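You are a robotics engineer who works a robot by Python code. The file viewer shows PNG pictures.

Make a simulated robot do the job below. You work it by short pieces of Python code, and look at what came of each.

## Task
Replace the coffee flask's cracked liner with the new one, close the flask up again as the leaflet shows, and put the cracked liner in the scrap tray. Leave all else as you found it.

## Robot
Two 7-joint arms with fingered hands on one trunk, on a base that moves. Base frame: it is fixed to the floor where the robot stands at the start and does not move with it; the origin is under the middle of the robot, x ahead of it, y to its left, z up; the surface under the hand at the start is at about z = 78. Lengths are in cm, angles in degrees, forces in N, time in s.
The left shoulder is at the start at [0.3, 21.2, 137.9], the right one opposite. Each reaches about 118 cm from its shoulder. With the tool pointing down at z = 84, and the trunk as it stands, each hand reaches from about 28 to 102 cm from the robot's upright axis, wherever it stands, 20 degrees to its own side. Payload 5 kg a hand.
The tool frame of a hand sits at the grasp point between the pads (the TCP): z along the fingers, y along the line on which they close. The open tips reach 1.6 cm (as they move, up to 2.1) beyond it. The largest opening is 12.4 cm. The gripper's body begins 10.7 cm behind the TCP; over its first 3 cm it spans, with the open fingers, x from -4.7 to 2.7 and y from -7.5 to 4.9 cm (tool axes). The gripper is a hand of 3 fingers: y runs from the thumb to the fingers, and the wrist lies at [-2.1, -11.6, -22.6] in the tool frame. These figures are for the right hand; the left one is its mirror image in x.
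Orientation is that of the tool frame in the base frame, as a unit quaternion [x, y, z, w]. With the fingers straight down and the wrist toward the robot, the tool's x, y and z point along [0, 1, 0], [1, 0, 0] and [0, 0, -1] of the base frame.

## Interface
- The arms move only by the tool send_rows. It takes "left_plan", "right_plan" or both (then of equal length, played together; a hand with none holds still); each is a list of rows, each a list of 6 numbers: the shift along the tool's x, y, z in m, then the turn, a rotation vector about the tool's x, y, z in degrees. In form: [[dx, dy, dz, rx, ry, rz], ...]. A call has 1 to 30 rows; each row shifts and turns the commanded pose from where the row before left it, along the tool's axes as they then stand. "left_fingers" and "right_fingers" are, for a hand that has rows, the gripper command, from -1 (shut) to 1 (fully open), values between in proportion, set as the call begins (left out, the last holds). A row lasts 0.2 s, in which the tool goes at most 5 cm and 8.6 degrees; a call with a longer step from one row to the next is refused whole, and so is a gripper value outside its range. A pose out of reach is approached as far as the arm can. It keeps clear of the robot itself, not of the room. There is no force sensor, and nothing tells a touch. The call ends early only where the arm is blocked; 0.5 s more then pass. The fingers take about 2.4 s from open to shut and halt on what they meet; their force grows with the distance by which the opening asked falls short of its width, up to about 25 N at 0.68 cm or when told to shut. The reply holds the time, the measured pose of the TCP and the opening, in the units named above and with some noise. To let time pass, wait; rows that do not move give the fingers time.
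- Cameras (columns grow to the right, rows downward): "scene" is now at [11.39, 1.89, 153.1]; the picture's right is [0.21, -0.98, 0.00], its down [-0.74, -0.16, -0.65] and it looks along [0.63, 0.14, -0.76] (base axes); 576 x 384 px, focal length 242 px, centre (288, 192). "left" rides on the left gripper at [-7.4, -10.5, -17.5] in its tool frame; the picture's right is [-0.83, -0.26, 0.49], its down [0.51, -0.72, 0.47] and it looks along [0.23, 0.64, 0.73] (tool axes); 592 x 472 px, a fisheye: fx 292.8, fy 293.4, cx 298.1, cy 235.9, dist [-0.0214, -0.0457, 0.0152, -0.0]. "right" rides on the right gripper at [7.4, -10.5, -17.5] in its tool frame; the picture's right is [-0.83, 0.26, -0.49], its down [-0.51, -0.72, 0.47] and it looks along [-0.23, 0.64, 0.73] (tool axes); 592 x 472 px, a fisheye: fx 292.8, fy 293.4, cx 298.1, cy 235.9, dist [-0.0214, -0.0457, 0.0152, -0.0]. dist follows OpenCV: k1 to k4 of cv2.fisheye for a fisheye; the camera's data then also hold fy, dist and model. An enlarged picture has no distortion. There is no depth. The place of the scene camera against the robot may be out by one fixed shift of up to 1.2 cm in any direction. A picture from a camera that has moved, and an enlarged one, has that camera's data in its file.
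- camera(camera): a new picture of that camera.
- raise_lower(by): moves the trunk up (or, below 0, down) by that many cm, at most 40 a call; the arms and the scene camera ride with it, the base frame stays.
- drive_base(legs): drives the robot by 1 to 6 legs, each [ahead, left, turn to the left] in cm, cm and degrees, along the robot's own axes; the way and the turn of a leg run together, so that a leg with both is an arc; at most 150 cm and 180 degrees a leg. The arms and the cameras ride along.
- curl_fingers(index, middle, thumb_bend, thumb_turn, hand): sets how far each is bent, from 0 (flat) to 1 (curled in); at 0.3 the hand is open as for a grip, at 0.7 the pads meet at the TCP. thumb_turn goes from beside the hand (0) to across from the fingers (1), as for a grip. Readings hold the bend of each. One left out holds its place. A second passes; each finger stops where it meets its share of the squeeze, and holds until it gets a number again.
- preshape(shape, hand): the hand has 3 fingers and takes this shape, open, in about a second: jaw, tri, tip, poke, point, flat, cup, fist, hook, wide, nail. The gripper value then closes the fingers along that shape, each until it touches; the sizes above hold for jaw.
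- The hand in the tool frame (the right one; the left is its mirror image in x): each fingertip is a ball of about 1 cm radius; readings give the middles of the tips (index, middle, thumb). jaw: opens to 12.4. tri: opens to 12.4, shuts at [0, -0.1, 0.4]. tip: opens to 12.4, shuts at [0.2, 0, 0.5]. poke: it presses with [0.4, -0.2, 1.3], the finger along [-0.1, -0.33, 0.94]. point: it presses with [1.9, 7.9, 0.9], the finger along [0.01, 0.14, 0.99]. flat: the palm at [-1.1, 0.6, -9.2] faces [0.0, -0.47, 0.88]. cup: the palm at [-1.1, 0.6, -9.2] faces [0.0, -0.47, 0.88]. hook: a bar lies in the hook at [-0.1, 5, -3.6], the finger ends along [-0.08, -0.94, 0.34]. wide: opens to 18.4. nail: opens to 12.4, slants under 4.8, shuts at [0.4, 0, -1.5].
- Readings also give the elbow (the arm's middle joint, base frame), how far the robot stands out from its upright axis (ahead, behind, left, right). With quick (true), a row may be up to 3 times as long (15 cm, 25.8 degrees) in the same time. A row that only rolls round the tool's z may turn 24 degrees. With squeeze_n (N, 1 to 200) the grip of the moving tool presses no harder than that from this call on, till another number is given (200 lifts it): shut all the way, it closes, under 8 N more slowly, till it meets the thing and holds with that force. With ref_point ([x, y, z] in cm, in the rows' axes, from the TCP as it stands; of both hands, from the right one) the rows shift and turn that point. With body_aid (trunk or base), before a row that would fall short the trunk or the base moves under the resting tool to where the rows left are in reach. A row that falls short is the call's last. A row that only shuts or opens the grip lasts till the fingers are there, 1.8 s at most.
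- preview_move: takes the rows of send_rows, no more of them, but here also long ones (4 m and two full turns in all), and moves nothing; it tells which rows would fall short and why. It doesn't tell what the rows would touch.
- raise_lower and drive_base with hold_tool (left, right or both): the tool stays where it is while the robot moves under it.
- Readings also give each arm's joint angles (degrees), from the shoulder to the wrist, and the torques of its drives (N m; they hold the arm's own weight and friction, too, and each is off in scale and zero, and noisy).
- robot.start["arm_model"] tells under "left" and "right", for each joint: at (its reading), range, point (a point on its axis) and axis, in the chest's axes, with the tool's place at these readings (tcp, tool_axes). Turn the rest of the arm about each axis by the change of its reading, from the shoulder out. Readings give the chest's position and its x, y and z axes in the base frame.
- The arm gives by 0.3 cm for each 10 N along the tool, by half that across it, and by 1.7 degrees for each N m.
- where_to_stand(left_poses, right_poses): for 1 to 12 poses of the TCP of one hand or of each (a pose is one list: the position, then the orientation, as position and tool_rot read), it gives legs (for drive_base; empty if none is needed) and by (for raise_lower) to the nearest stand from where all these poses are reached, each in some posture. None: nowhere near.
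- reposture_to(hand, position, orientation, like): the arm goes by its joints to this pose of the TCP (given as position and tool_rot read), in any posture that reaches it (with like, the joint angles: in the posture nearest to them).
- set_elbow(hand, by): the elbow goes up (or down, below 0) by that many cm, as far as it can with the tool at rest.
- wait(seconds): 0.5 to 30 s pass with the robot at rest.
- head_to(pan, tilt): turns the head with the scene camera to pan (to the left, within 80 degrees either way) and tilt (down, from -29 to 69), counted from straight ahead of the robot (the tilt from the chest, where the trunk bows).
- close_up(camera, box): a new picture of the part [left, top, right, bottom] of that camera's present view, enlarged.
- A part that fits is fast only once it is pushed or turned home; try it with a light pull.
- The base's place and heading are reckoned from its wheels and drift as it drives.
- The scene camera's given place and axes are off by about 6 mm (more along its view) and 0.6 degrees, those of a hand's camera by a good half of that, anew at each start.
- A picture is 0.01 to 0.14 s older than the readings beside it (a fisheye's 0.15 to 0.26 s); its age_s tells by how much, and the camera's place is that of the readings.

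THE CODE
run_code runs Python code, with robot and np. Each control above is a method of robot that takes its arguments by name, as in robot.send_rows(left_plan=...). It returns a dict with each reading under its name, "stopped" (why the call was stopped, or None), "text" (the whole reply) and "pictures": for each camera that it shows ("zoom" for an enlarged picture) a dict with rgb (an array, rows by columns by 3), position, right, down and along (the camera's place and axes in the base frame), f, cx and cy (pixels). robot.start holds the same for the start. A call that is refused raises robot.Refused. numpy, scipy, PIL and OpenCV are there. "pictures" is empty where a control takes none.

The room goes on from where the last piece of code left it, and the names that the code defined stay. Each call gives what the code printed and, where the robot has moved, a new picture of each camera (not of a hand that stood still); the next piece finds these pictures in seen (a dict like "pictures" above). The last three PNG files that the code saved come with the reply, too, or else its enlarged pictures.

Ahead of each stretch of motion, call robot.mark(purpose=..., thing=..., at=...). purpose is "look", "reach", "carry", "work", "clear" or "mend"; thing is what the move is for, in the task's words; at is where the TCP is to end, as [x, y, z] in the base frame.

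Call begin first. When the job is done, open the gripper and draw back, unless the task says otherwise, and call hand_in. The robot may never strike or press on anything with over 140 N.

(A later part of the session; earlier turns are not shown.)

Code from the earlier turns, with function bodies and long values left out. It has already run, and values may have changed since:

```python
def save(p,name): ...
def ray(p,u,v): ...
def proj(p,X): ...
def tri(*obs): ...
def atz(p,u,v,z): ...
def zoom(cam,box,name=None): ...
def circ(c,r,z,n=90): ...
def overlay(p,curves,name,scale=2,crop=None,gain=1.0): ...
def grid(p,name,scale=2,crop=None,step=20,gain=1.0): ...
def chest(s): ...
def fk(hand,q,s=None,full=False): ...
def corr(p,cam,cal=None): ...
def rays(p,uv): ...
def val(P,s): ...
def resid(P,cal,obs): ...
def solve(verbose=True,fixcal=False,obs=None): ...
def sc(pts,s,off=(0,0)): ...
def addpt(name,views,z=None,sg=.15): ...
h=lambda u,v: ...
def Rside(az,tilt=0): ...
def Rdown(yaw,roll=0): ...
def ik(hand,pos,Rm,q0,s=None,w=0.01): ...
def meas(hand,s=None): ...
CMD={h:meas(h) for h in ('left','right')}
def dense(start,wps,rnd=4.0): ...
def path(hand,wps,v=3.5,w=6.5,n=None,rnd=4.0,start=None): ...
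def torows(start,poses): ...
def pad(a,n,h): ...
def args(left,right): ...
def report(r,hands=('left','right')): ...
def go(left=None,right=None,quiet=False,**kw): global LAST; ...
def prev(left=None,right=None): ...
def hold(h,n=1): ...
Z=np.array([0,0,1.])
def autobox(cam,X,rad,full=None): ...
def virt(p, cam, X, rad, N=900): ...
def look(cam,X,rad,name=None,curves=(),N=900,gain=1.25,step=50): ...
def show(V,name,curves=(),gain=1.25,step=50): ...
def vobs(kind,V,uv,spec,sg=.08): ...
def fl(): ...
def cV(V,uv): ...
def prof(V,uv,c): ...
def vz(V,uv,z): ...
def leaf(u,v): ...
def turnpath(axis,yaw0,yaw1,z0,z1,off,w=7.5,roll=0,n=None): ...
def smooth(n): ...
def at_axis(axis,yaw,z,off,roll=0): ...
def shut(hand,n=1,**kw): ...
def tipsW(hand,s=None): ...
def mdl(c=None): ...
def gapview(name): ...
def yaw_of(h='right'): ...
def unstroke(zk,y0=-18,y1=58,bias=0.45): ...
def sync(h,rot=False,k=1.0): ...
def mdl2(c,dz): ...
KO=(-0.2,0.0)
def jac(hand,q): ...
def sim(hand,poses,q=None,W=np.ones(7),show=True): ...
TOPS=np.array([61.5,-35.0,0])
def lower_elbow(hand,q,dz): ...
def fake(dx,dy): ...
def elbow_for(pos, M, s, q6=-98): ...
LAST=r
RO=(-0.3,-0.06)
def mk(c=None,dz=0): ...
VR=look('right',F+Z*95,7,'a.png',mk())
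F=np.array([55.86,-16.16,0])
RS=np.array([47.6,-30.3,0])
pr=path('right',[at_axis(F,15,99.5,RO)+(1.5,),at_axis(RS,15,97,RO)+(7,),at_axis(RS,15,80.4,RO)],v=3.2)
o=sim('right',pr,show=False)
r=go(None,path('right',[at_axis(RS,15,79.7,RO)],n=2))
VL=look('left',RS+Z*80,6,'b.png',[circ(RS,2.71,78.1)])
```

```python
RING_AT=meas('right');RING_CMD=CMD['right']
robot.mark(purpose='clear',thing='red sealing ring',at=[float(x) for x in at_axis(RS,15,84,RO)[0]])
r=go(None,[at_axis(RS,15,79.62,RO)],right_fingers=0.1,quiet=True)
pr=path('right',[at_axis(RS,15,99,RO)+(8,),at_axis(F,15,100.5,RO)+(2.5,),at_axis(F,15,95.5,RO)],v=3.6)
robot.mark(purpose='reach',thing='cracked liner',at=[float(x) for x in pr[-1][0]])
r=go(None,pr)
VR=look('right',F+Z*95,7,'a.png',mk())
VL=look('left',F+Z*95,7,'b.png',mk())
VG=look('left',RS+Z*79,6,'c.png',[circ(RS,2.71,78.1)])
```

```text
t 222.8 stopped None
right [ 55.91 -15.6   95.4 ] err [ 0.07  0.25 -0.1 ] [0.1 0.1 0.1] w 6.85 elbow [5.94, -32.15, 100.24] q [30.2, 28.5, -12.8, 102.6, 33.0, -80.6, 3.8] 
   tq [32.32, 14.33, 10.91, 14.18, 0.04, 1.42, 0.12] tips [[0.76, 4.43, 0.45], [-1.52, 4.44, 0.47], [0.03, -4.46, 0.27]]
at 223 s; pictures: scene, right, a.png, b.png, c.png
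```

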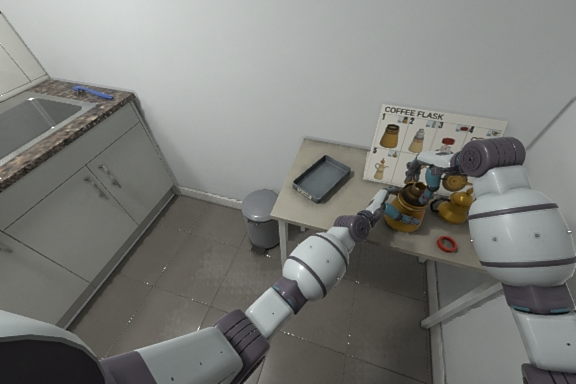

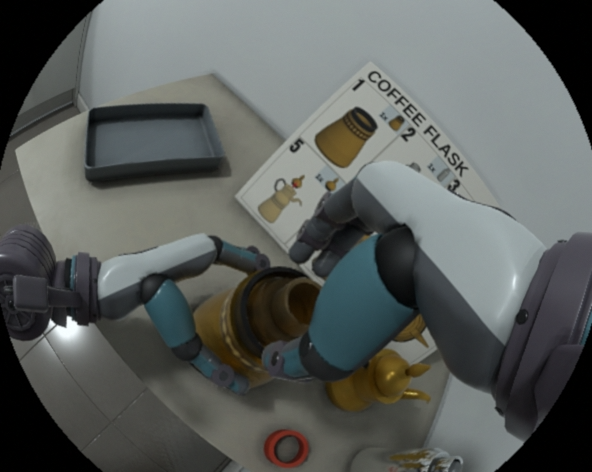

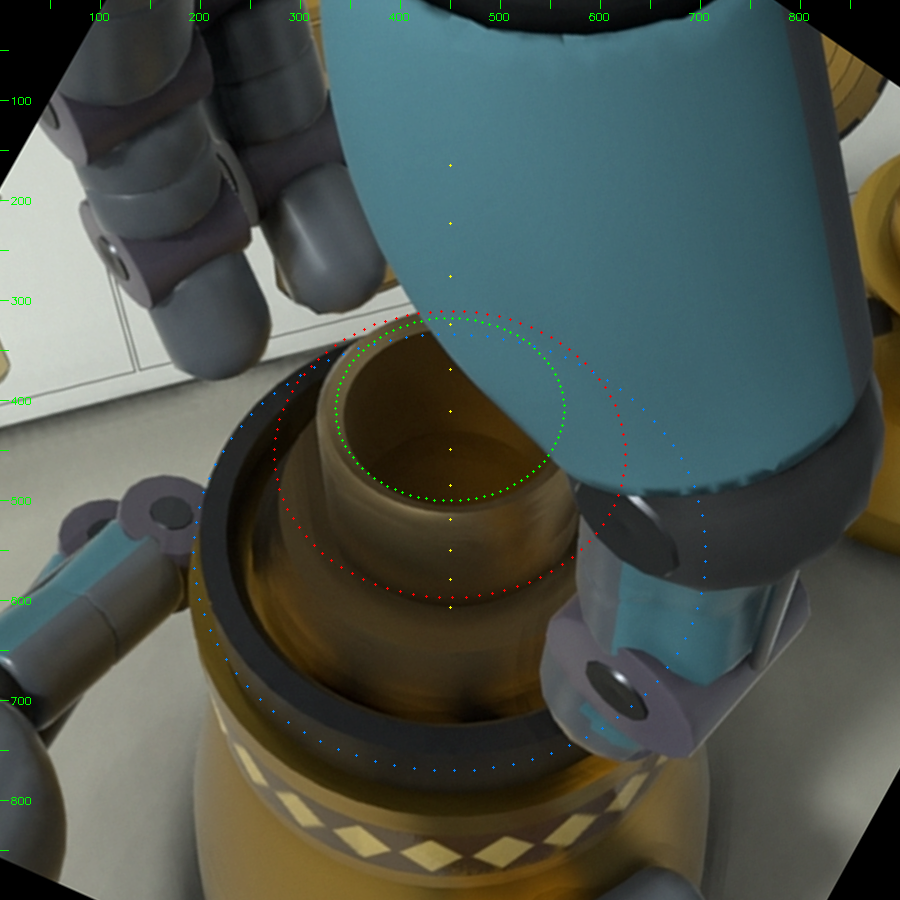

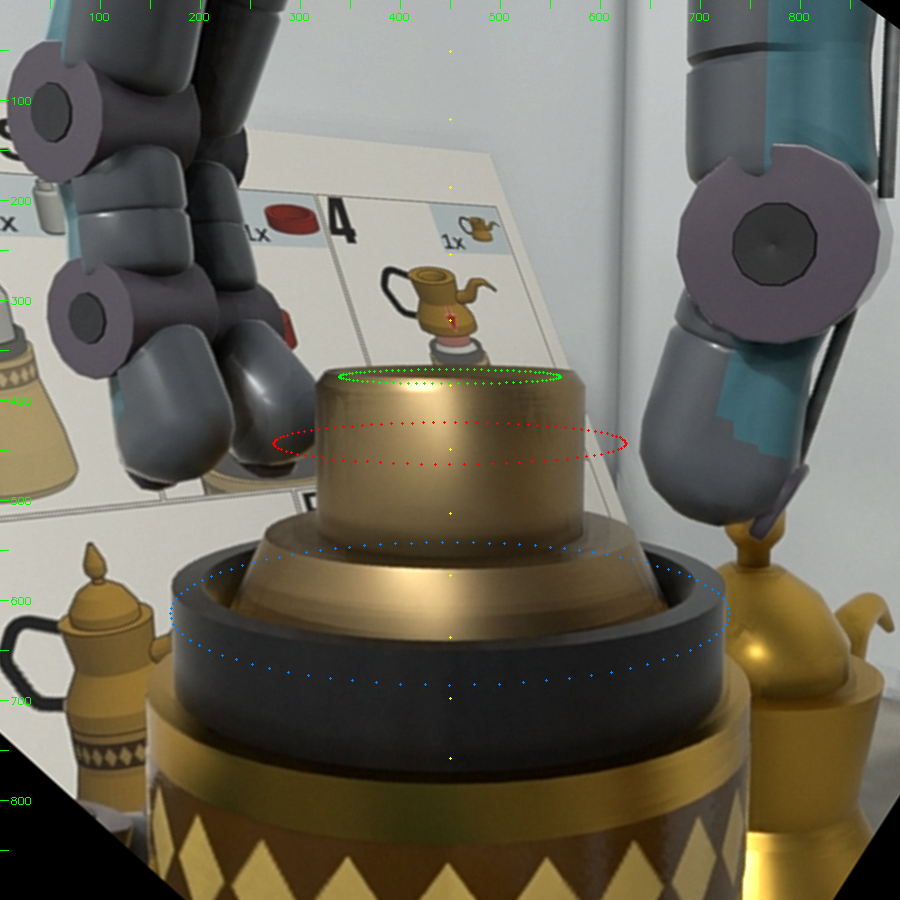

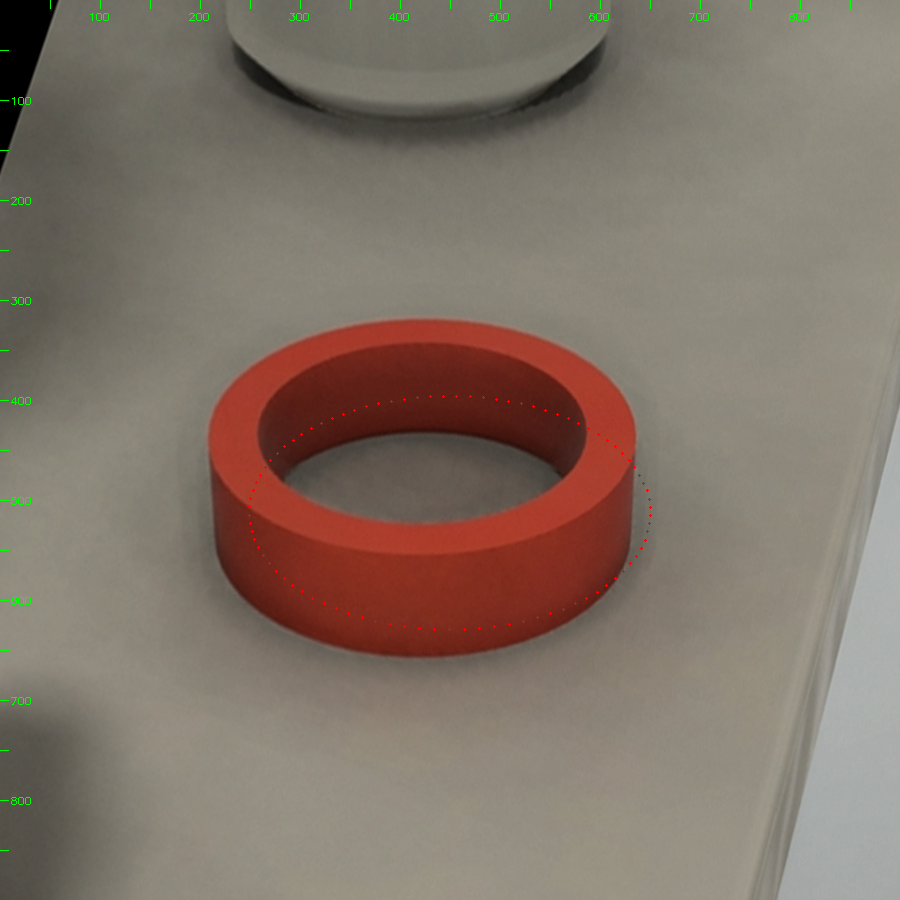

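```python
sync('right',k=0.8)
F=np.array([55.9,-16.15,0])
robot.mark(purpose='reach',thing='cracked liner',at=[float(x) for x in at_axis(F,15,95.3,RO)[0]])
r=go(None,[at_axis(F,15,95.3,RO)],quiet=True)
r=go(None,hold('right',1),right_fingers=-1,squeeze_n=20)
OLD_TCP=meas('right');OLD_TIPS=r['right_fingertips']
VL=look('left',F+Z*95,7,'a.png',mk())
robot.mark(purpose='carry',thing='cracked liner',at=[float(x) for x in at_axis(F,15,111,RO)[0]])
r=go(None,path('right',[at_axis(F,15,97.3,RO)],n=4));report(r,['left'])
VL=look('left',F+Z*95,7,'b.png',mk())
```

```text
t 225.2 stopped None
right [ 55.88 -15.77  95.38] err [-0.    0.07  0.08] [0.  0.  0.1] w 3.31 elbow [6.16, -32.44, 100.64] q [30.1, 28.7, -12.7, 102.5, 33.1, -80.3, 3.6] 
   tq [30.84, 13.21, 10.2, 13.49, -0.01, 1.02, 0.14] tips [[0.85, 2.37, 0.51], [-1.6, 2.61, 0.54], [-0.06, -3.01, 0.34]]
t 226.5 stopped None
right [ 55.91 -15.97  97.37] err [ 0.03 -0.13  0.07] [ 0.1 -0.1  0.3] w 3.17 elbow [6.96, -32.31, 100.45] q [31.1, 28.4, -11.8, 103.4, 33.5, -82.7, 3.5] 
   tq [34.45, 14.23, 10.67, 14.23, -0.12, 1.33, 0.15] tips [[0.98, 2.19, 0.49], [-1.51, 2.49, 0.45], [-0.01, -2.87, 0.34]]
t 226.5 stopped None
left [ 56.11 -16.9   85.09] err [ 0.12  0.02 -0.13] [ 0.1 -0.1 -0.1] w 10.0 elbow [3.19, 26.03, 93.45] q [24.0, -5.2, -31.8, 71.4, 48.1, -14.8, 36.2] 
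   tq [26.42, -18.34, 0.19, 17.44, -0.18, 1.11, -0.15] tips [[-0.98, 5.8, 0.56], [1.44, 6.48, 0.52], [-0.1, -5.8, 0.34]]
at 227 s; pictures: scene, right, a.png, b.png
```

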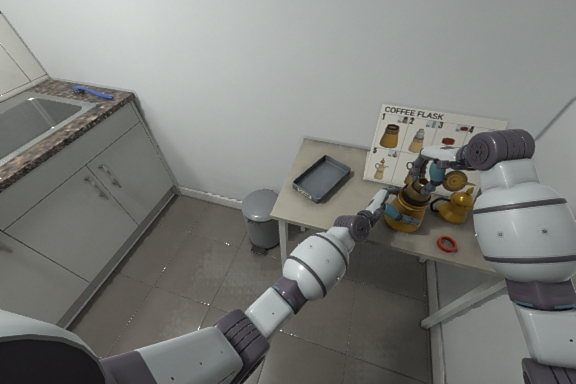

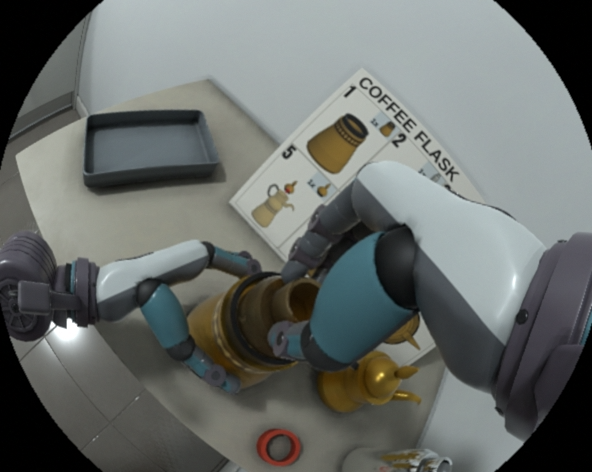

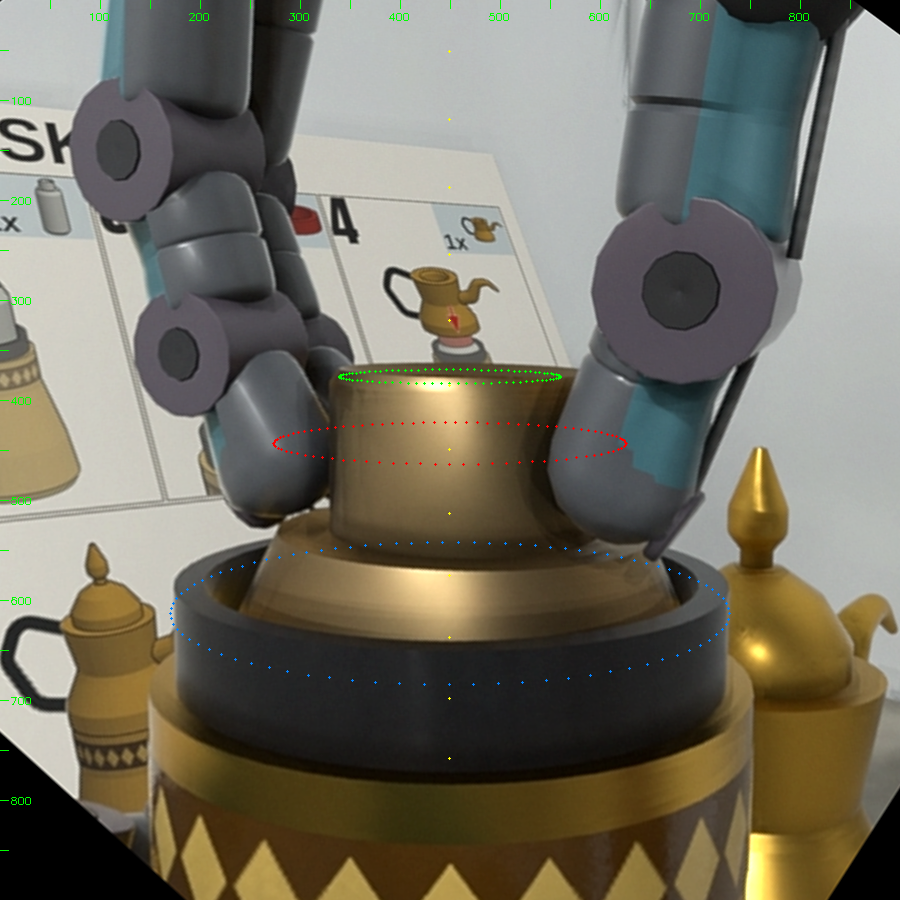

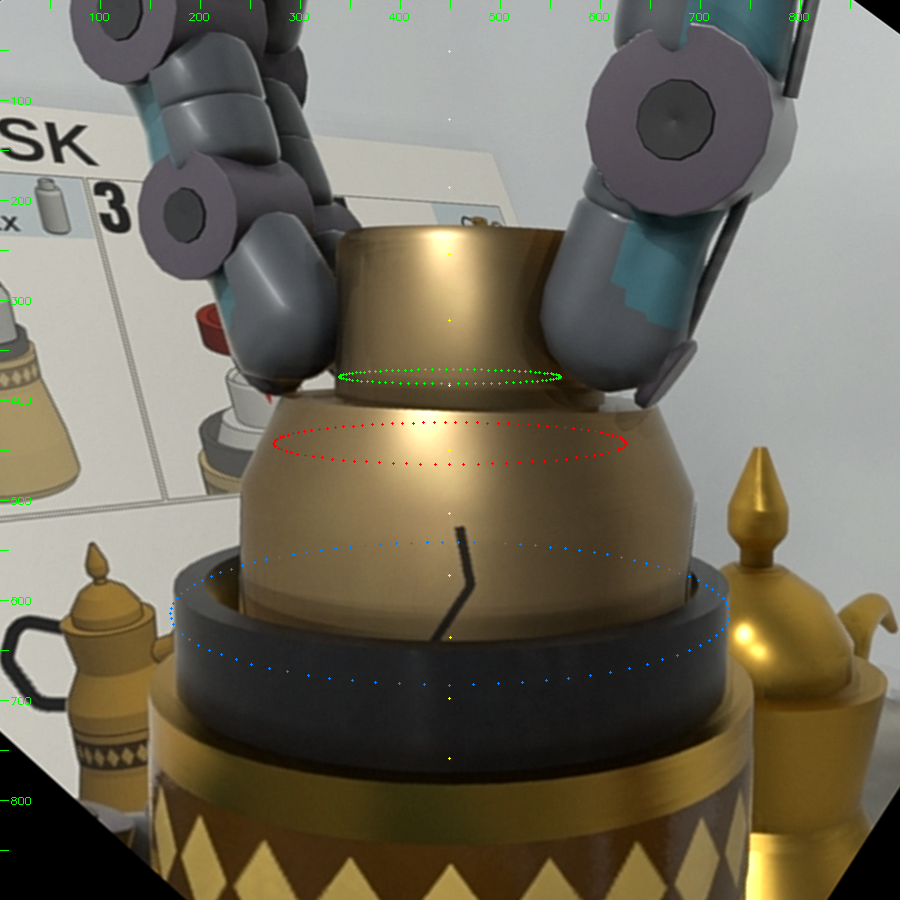

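```python
F=np.array([56.05,-16.0,0])
OS=np.array([63.5,0.3,0])
pr=path('right',[at_axis(F,15,99,RO)+(0.5,),at_axis(F,15,112,RO)+(2,),at_axis(OS,15,110.5,RO)+(4,),at_axis(OS,15,94.6,RO)],v=2.6)
o=sim('right',pr,show=False);print(len(pr),min(x[1][1] for x in o),min(x[0][5] for x in o),o[-1])
prev(None,pr)
robot.mark(purpose='carry',thing='cracked liner',at=[float(x) for x in at_axis(OS,15,93.7,RO)[0]])
r=go(None,pr);print(r['stands out'])
VS=look('scene',OS+Z*85,13,'a.png',[circ(OS,3.5,78.1)])
VR=look('right',OS+Z*83,11,'b.png',[circ(OS,3.5,78.1)])
VL=look('left',F+Z*92,7,'c.png',mk())
```

```text
21 -32.671688002940165 -96.8303468431578 (array([ 41.42584804,  16.15653606, -25.61967204,  90.23414577,  22.37698965, -78.42102989,  11.36549673]), array([ 15.208743  , -21.84172924, 101.54374523]), array([ 52.84914724,  -4.45579567, 117.15070795]))
every row is in reach
right fingertips at the last pose, as now bent (base frame): [[65.3, 2.0, 94.2], [66.3, -0.3, 94.2], [60.6, -0.2, 94.4]]
t 231.1 stopped None
right [63.32  0.55 94.73] err [-0.16 -0.06  0.13] [0.1 0.2 0.1] w 2.98 elbow [15.09, -22.16, 101.46] q [41.5, 16.6, -26.0, 90.4, 22.9, -78.5, 11.6] 
   tq [41.8, 3.57, 10.05, 16.5, -0.24, 1.66, 0.17] tips [[0.88, 2.07, 0.47], [-1.51, 2.49, 0.45], [0.07, -2.88, 0.29]]
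[85.2, 26.0, 28.3, 42.0]
at 231 s; pictures: scene, right, a.png, b.png, c.png
```

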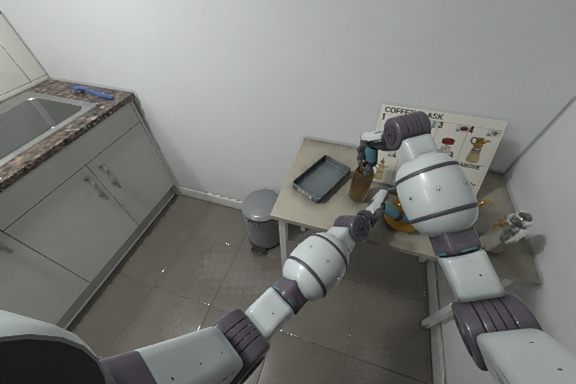

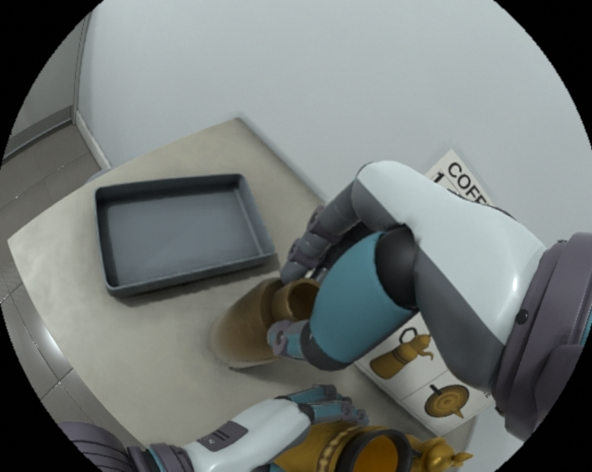

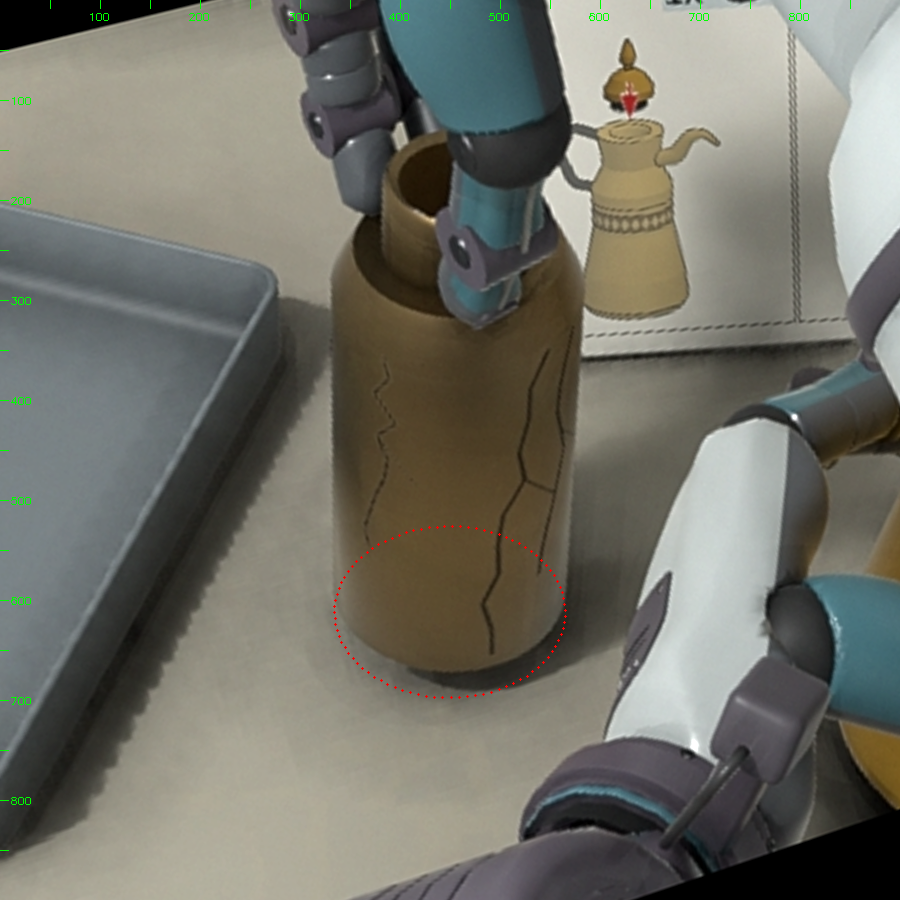

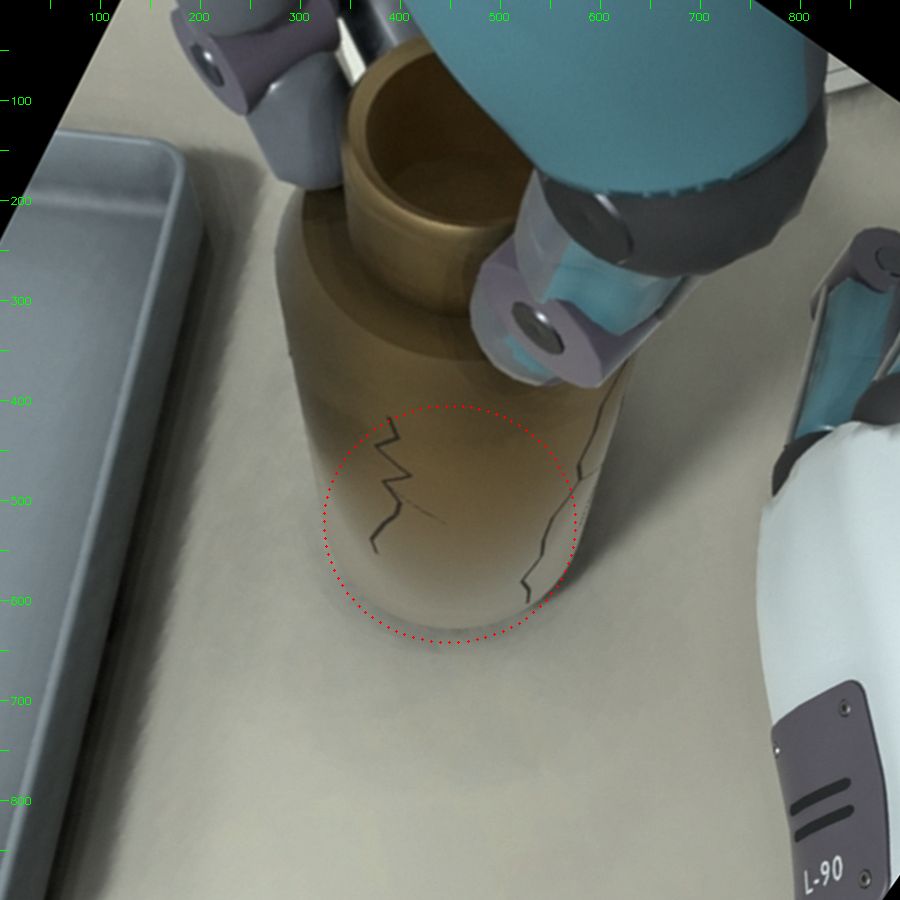

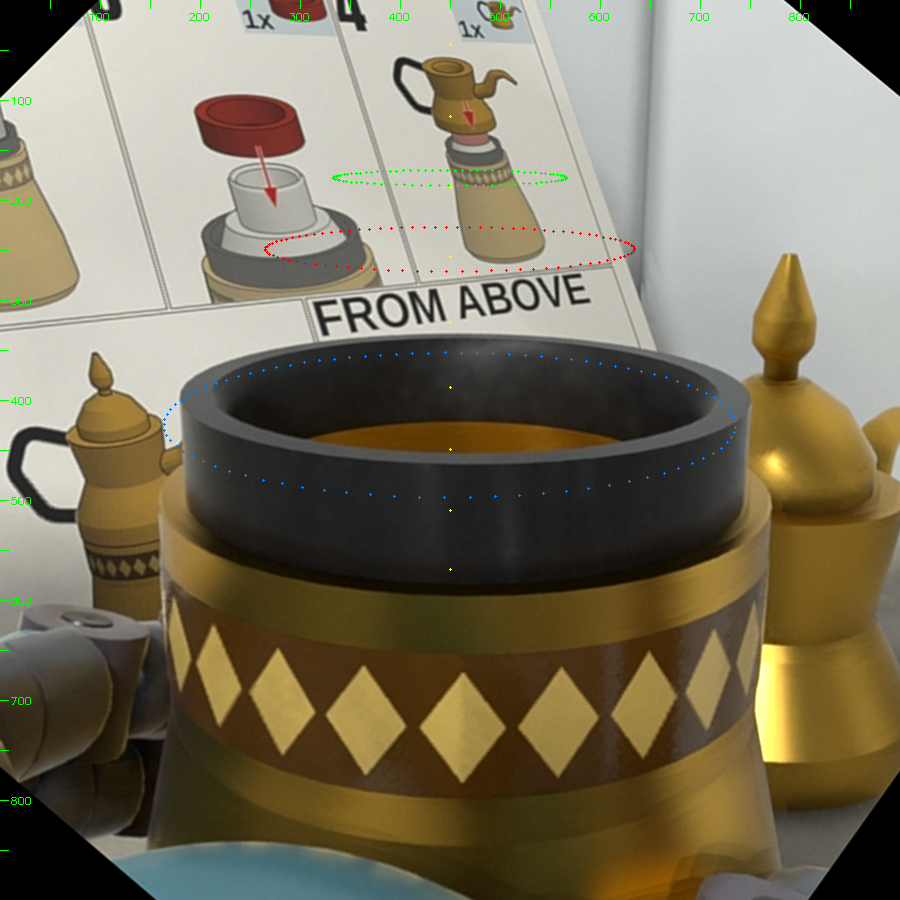

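```python
r=go(None,path('right',[at_axis(OS,15,93.7,RO)],n=3))
tq0=r['right_joint torques'][0]
VS=look('scene',OS+Z*80,6,'a.png',[circ(OS,3.5,78.1)])
VF=look('right',F+Z*91,7,'b.png',mk())
```

```text
t 232.0 stopped None
right [63.47  0.57 94.17] err [-0.01 -0.04  0.47] [0.1 0.1 0.3] w 3.02 elbow [15.18, -22.05, 101.6] q [41.1, 16.5, -26.1, 90.1, 22.7, -77.7, 11.5] 
   tq [34.41, 4.79, 7.79, 11.44, -0.6, 0.4, 0.04] tips [[0.88, 2.07, 0.47], [-1.51, 2.49, 0.45], [0.07, -2.88, 0.29]]
at 232 s; pictures: scene, right, a.png, b.png
```

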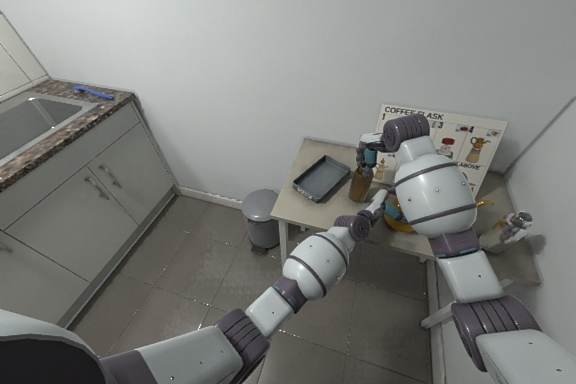

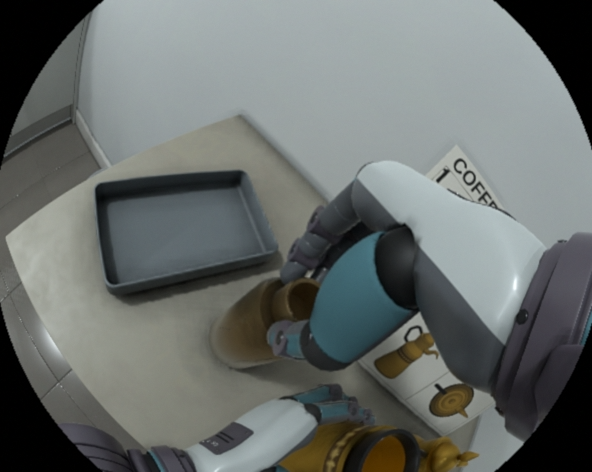

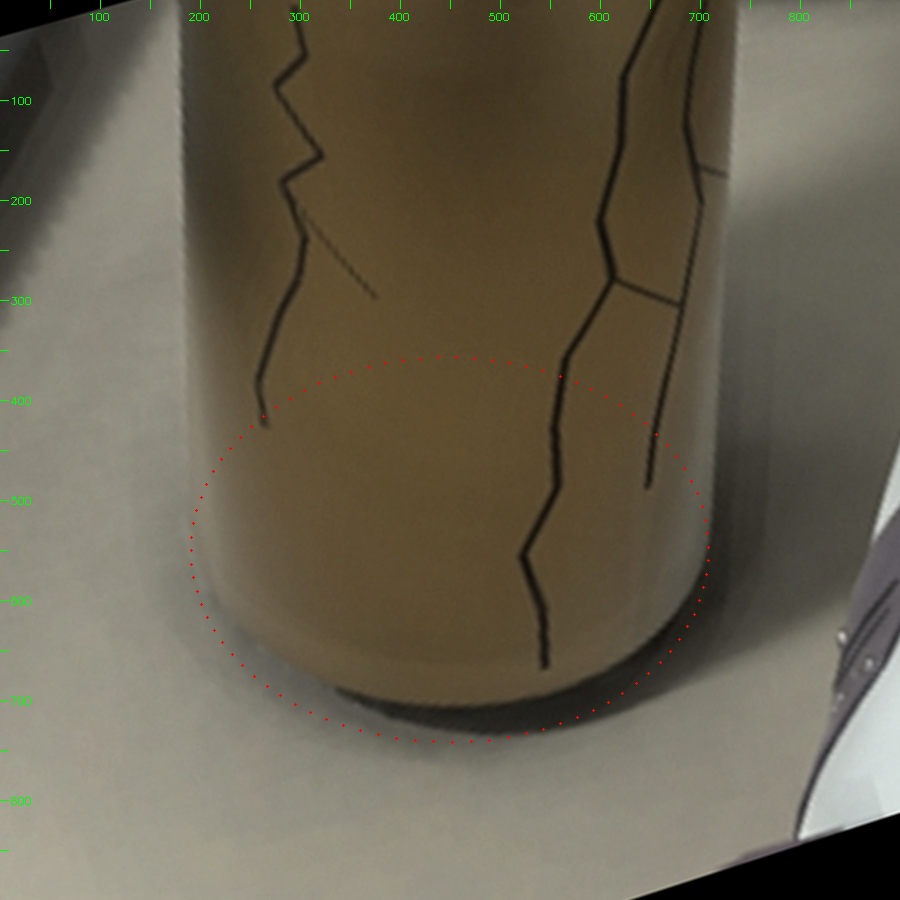

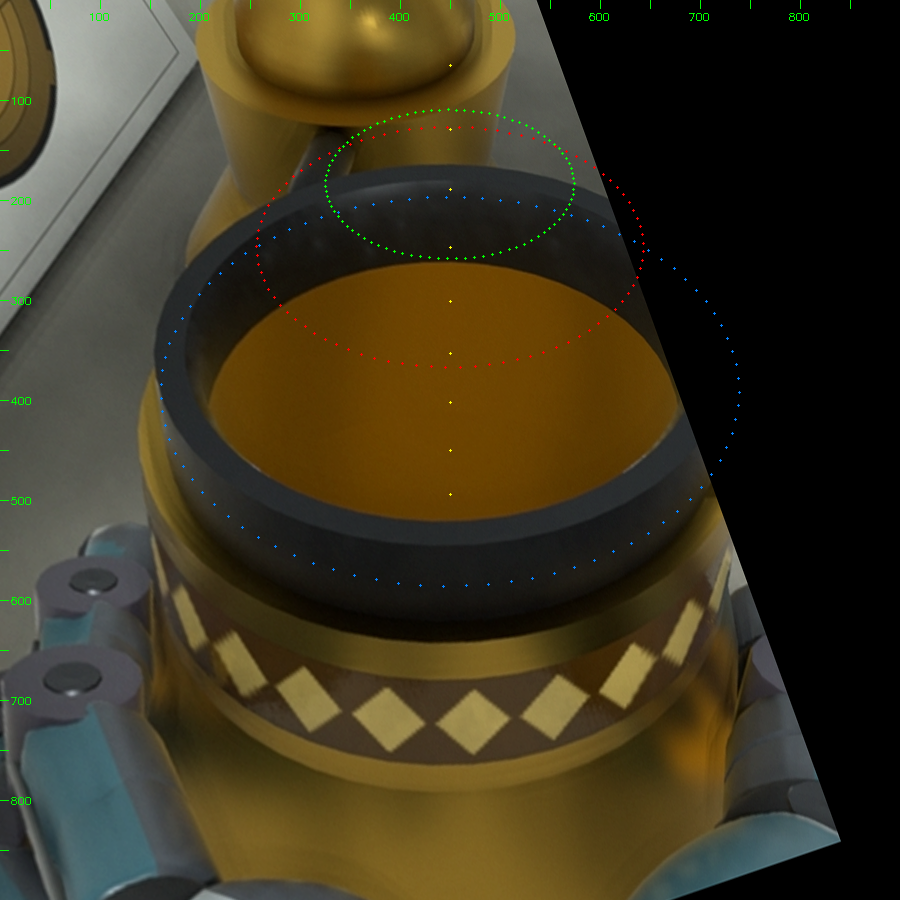

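```python
OLD_AT=meas('right')
robot.mark(purpose='clear',thing='cracked liner',at=[float(x) for x in at_axis(OS,15,99,RO)[0]])
r=go(None,[at_axis(OS,15,94.1,RO)],right_fingers=0.15,quiet=True)
N=np.array([50.95,-44.35,0])
pr=path('right',[at_axis(OS,15,101,RO)+(3,),at_axis(N,3,101,RO)+(3,),at_axis(N,3,96.6,RO)],v=4)
o=sim('right',pr,show=False);print(len(pr),min(x[1][1] for x in o),min(x[0][5] for x in o),o[-1])
robot.mark(purpose='reach',thing='new liner',at=[float(x) for x in at_axis(N,3,94.2,RO)[0]])
if min(x[1][1] for x in o)>-44:
    r=go(None,pr);print(r['stands out'])
    def mn(c): return [circ(c,1.7,94.9),circ(c,2.9,92.45),circ(c,3.5,78.7),np.array([[c[0],c[1],z] for z in range(90,100)])]
    VR=look('right',N+Z*93,7,'a.png',mn(N))
    VL=look('left',N+Z*94,7,'b.png',mn(N))
    print(proj(VL,tipsW('right')).round(),proj(VR,tipsW('right')).round())
```

```text
17 -44.277990437441225 -85.18294749107078 (array([ 20.02314912,  43.96323189,   6.27511677,  95.16468909,  46.45579348, -74.43008765,  -3.86144385]), array([ -2.47916429, -43.56049816, 105.49314889]), array([ 39.54247902, -46.78784674, 119.15193912]))
at 233 s; pictures: scene, right
```

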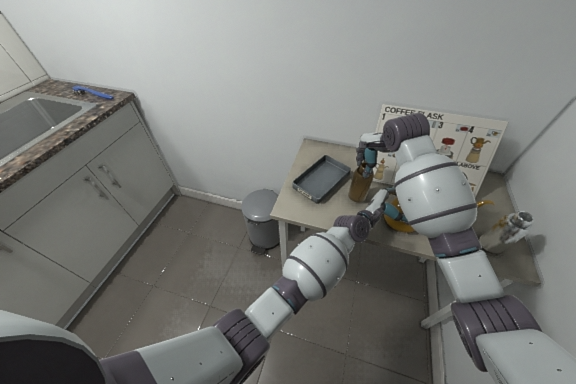

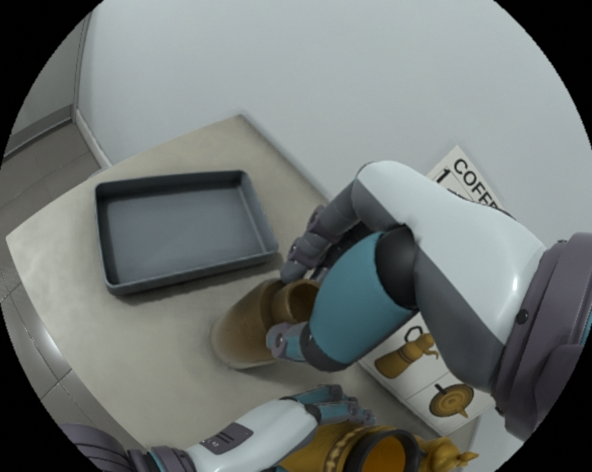

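```python
for dz in (-2,-2.7):
    q=lower_elbow('right',LAST['right_joint angles'],dz);o=sim('right',pr,q,show=False);print(dz,q.round(0),min(x[1][1] for x in o),min(x[0][5] for x in o),o[-1][1])
robot.mark(purpose='reach',thing='new liner',at=[float(x) for x in at_axis(N,3,94.2,RO)[0]])
r=robot.set_elbow(hand='right',by=-2.3);LAST=r;report(r,['right'])
o=sim('right',pr,show=False);print(min(x[1][1] for x in o))
def mn(c): return [circ(c,1.7,94.9),circ(c,2.9,92.45),circ(c,3.5,78.7),np.array([[c[0],c[1],z] for z in range(90,100)])]
if min(x[1][1] for x in o)>-40 and r['right_width']>6:
    r=go(None,pr);print(r['stands out'])
    VR=look('right',N+Z*93,7,'a.png',mn(N))
    VL=look('left',N+Z*94,7,'b.png',mn(N))
    print(proj(VL,tipsW('right')).round(),proj(VR,tipsW('right')).round())
```

```text
-2 [ 39.  10. -18.  90.  17. -80.   5.] -38.74579336056853 -88.89338482537302 [ -0.09671661 -38.01770887 101.41439976]
-2.7 [ 38.   7. -14.  90.  14. -81.   1.] -36.04555044760347 -90.69895844928514 [  1.26277506 -35.3295991  100.01617539]
t 233.9 stopped None
right [63.43  0.6  94.19] err [-0.05 -0.01  0.09] [0.1 0.1 0.2] w 7.01 elbow [13.93, -17.04, 99.6] q [38.4, 9.6, -17.4, 90.0, 16.8, -80.5, 3.9] 
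   tq [39.63, 1.44, 5.86, 16.07, -0.05, 1.28, 0.18] tips [[0.84, 4.45, 0.47], [-1.62, 4.52, 0.45], [0.0, -4.61, 0.42]]
-38.255030411501465
t 237.7 stopped None
right [ 51.12 -44.21  96.7 ] err [ 0.13 -0.16  0.1 ] [-0.1 -0.2  0.2] w 7.01 elbow [-0.85, -39.4, 102.45] q [21.6, 37.2, 12.3, 94.9, 41.4, -79.5, -9.7] 
   tq [26.07, 26.86, 10.92, 14.15, 0.37, 1.37, 0.14] tips [[0.84, 4.45, 0.47], [-1.62, 4.52, 0.45], [0.01, -4.59, 0.28]]
[78.6, 26.0, 28.3, 64.8]
[[143. 306.]
 [179. 301.]
 [736. 296.]] [[209. 158.]
 [342.  79.]
 [652. 558.]]
at 238 s; pictures: scene, right, a.png, b.png
```

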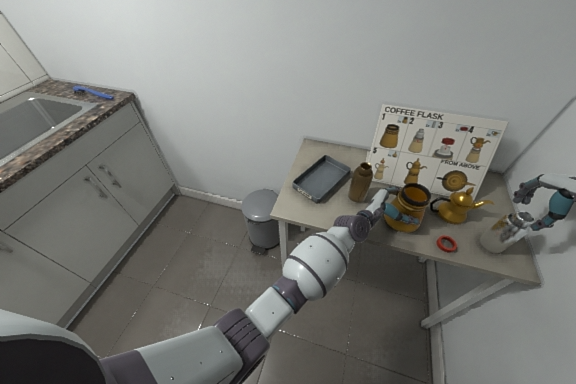

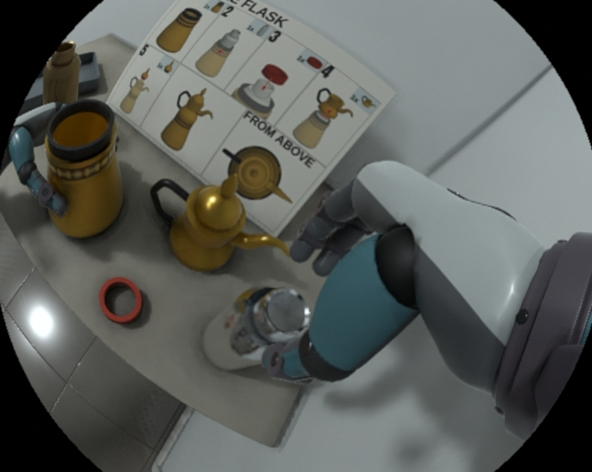

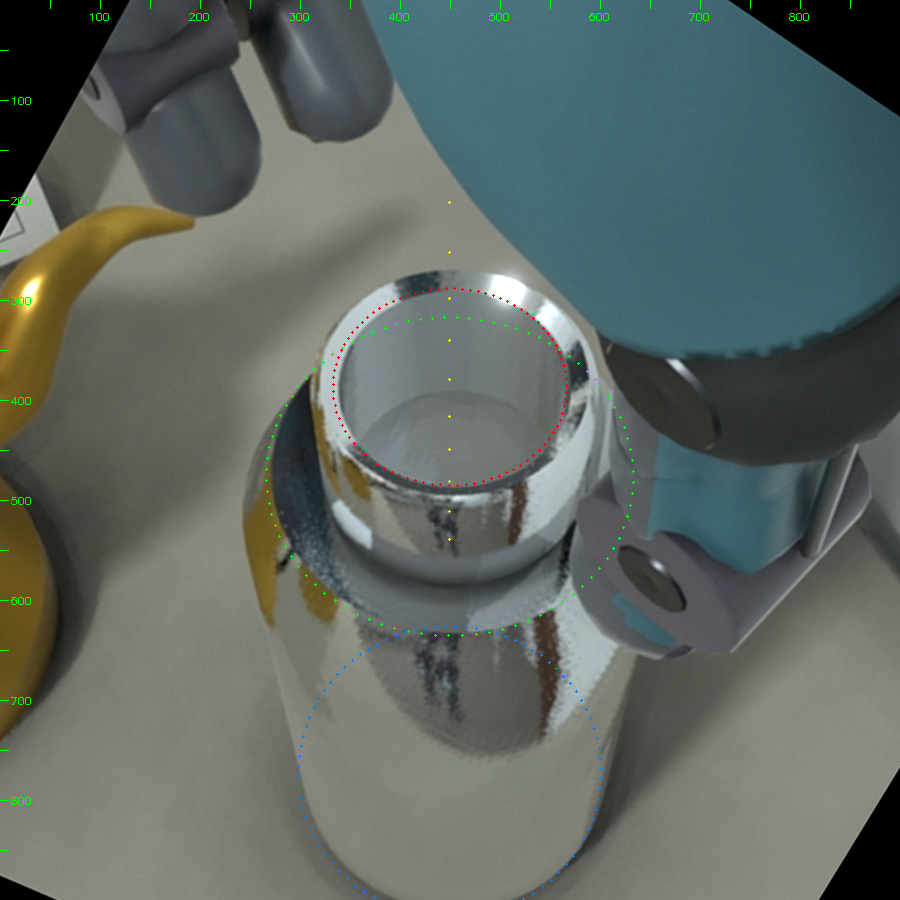

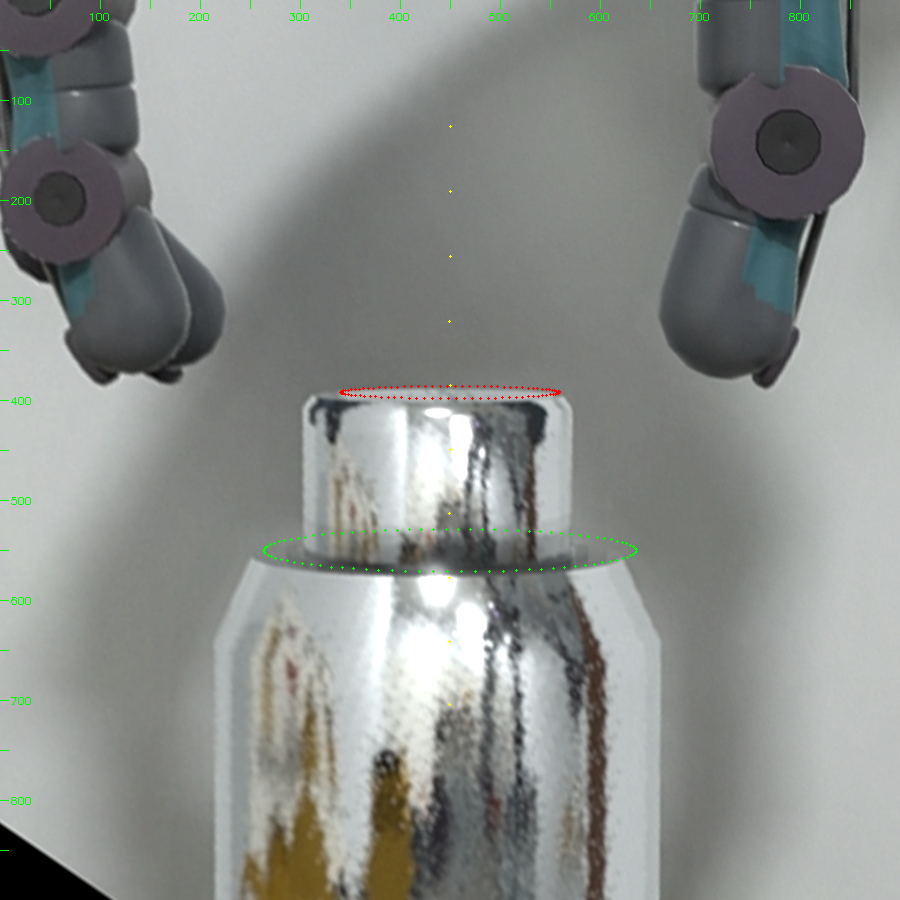

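```python
sync('right',k=0.8)
N=np.array([50.92,-44.42,0]);NO=(-0.4,-0.15)
F=np.array([55.9,-16.15,0])
r=go(None,path('right',[at_axis(N,3,94.25,NO)],n=3),quiet=True)
r=go(None,hold('right',1),right_fingers=-1,squeeze_n=22)
VL=look('left',N+Z*88,11,'a.png',mn(N))
pr=path('right',[at_axis(N,3,97,NO)+(2,),at_axis([51,-37],5,107,NO)+(5,),at_axis([53,-27],10,111.5,NO)+(4,),at_axis(F,15,111,NO)],v=2.8)
o=sim('right',pr,show=False);print(len(pr),min(x[1][1] for x in o),min(x[0][5] for x in o),o[-1])
robot.mark(purpose='carry',thing='new liner',at=[float(x) for x in at_axis(F,15,95.4,NO)[0]])
if min(x[1][1] for x in o)>-42 and 2.7<r['right_width']<4.3:
    r=go(None,pr);print(r['stands out'])
    VL=look('left',F+Z*99,11,'b.png',mk())
    VR=look('right',F+Z*96,9,'c.png',mk())
```

```text
t 240.9 stopped None
right [ 51.15 -44.14  94.26] err [ 0.1  -0.13  0.01] [-0.1 -0.1  0.2] w 3.49 elbow [-1.23, -38.97, 101.67] q [20.3, 36.3, 12.0, 93.9, 40.9, -77.2, -10.5] 
   tq [26.81, 26.56, 10.68, 14.54, 0.29, 1.43, 0.16] tips [[0.91, 2.41, 0.53], [-1.63, 2.62, 0.5], [0.04, -2.93, 0.25]]
16 -39.68650702112538 -97.53010387185952 (array([ 41.22448655,  27.20252664,  -9.20187512, 107.55108754,  35.69011499, -97.45229705,   5.35971339]), array([ 13.40859514, -31.44106136, 104.71508519]), array([ 45.30976786, -20.7857508 , 133.55152331]))
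t 244.5 stopped None
right [ 55.85 -15.72 111.1 ] err [-0.09  0.    0.1 ] [ 0.  -0.2  0.1] w 3.2 elbow [13.25, -31.18, 104.47] q [41.1, 26.9, -8.8, 107.7, 35.5, -97.6, 5.0] 
   tq [37.0, 11.39, 10.15, 12.05, 0.09, 1.6, 0.15] tips [[0.81, 2.32, 0.46], [-1.57, 2.5, 0.53], [0.06, -2.82, 0.38]]
[78.6, 26.0, 28.3, 50.8]
at 245 s; pictures: scene, right, a.png, b.png, c.png
```

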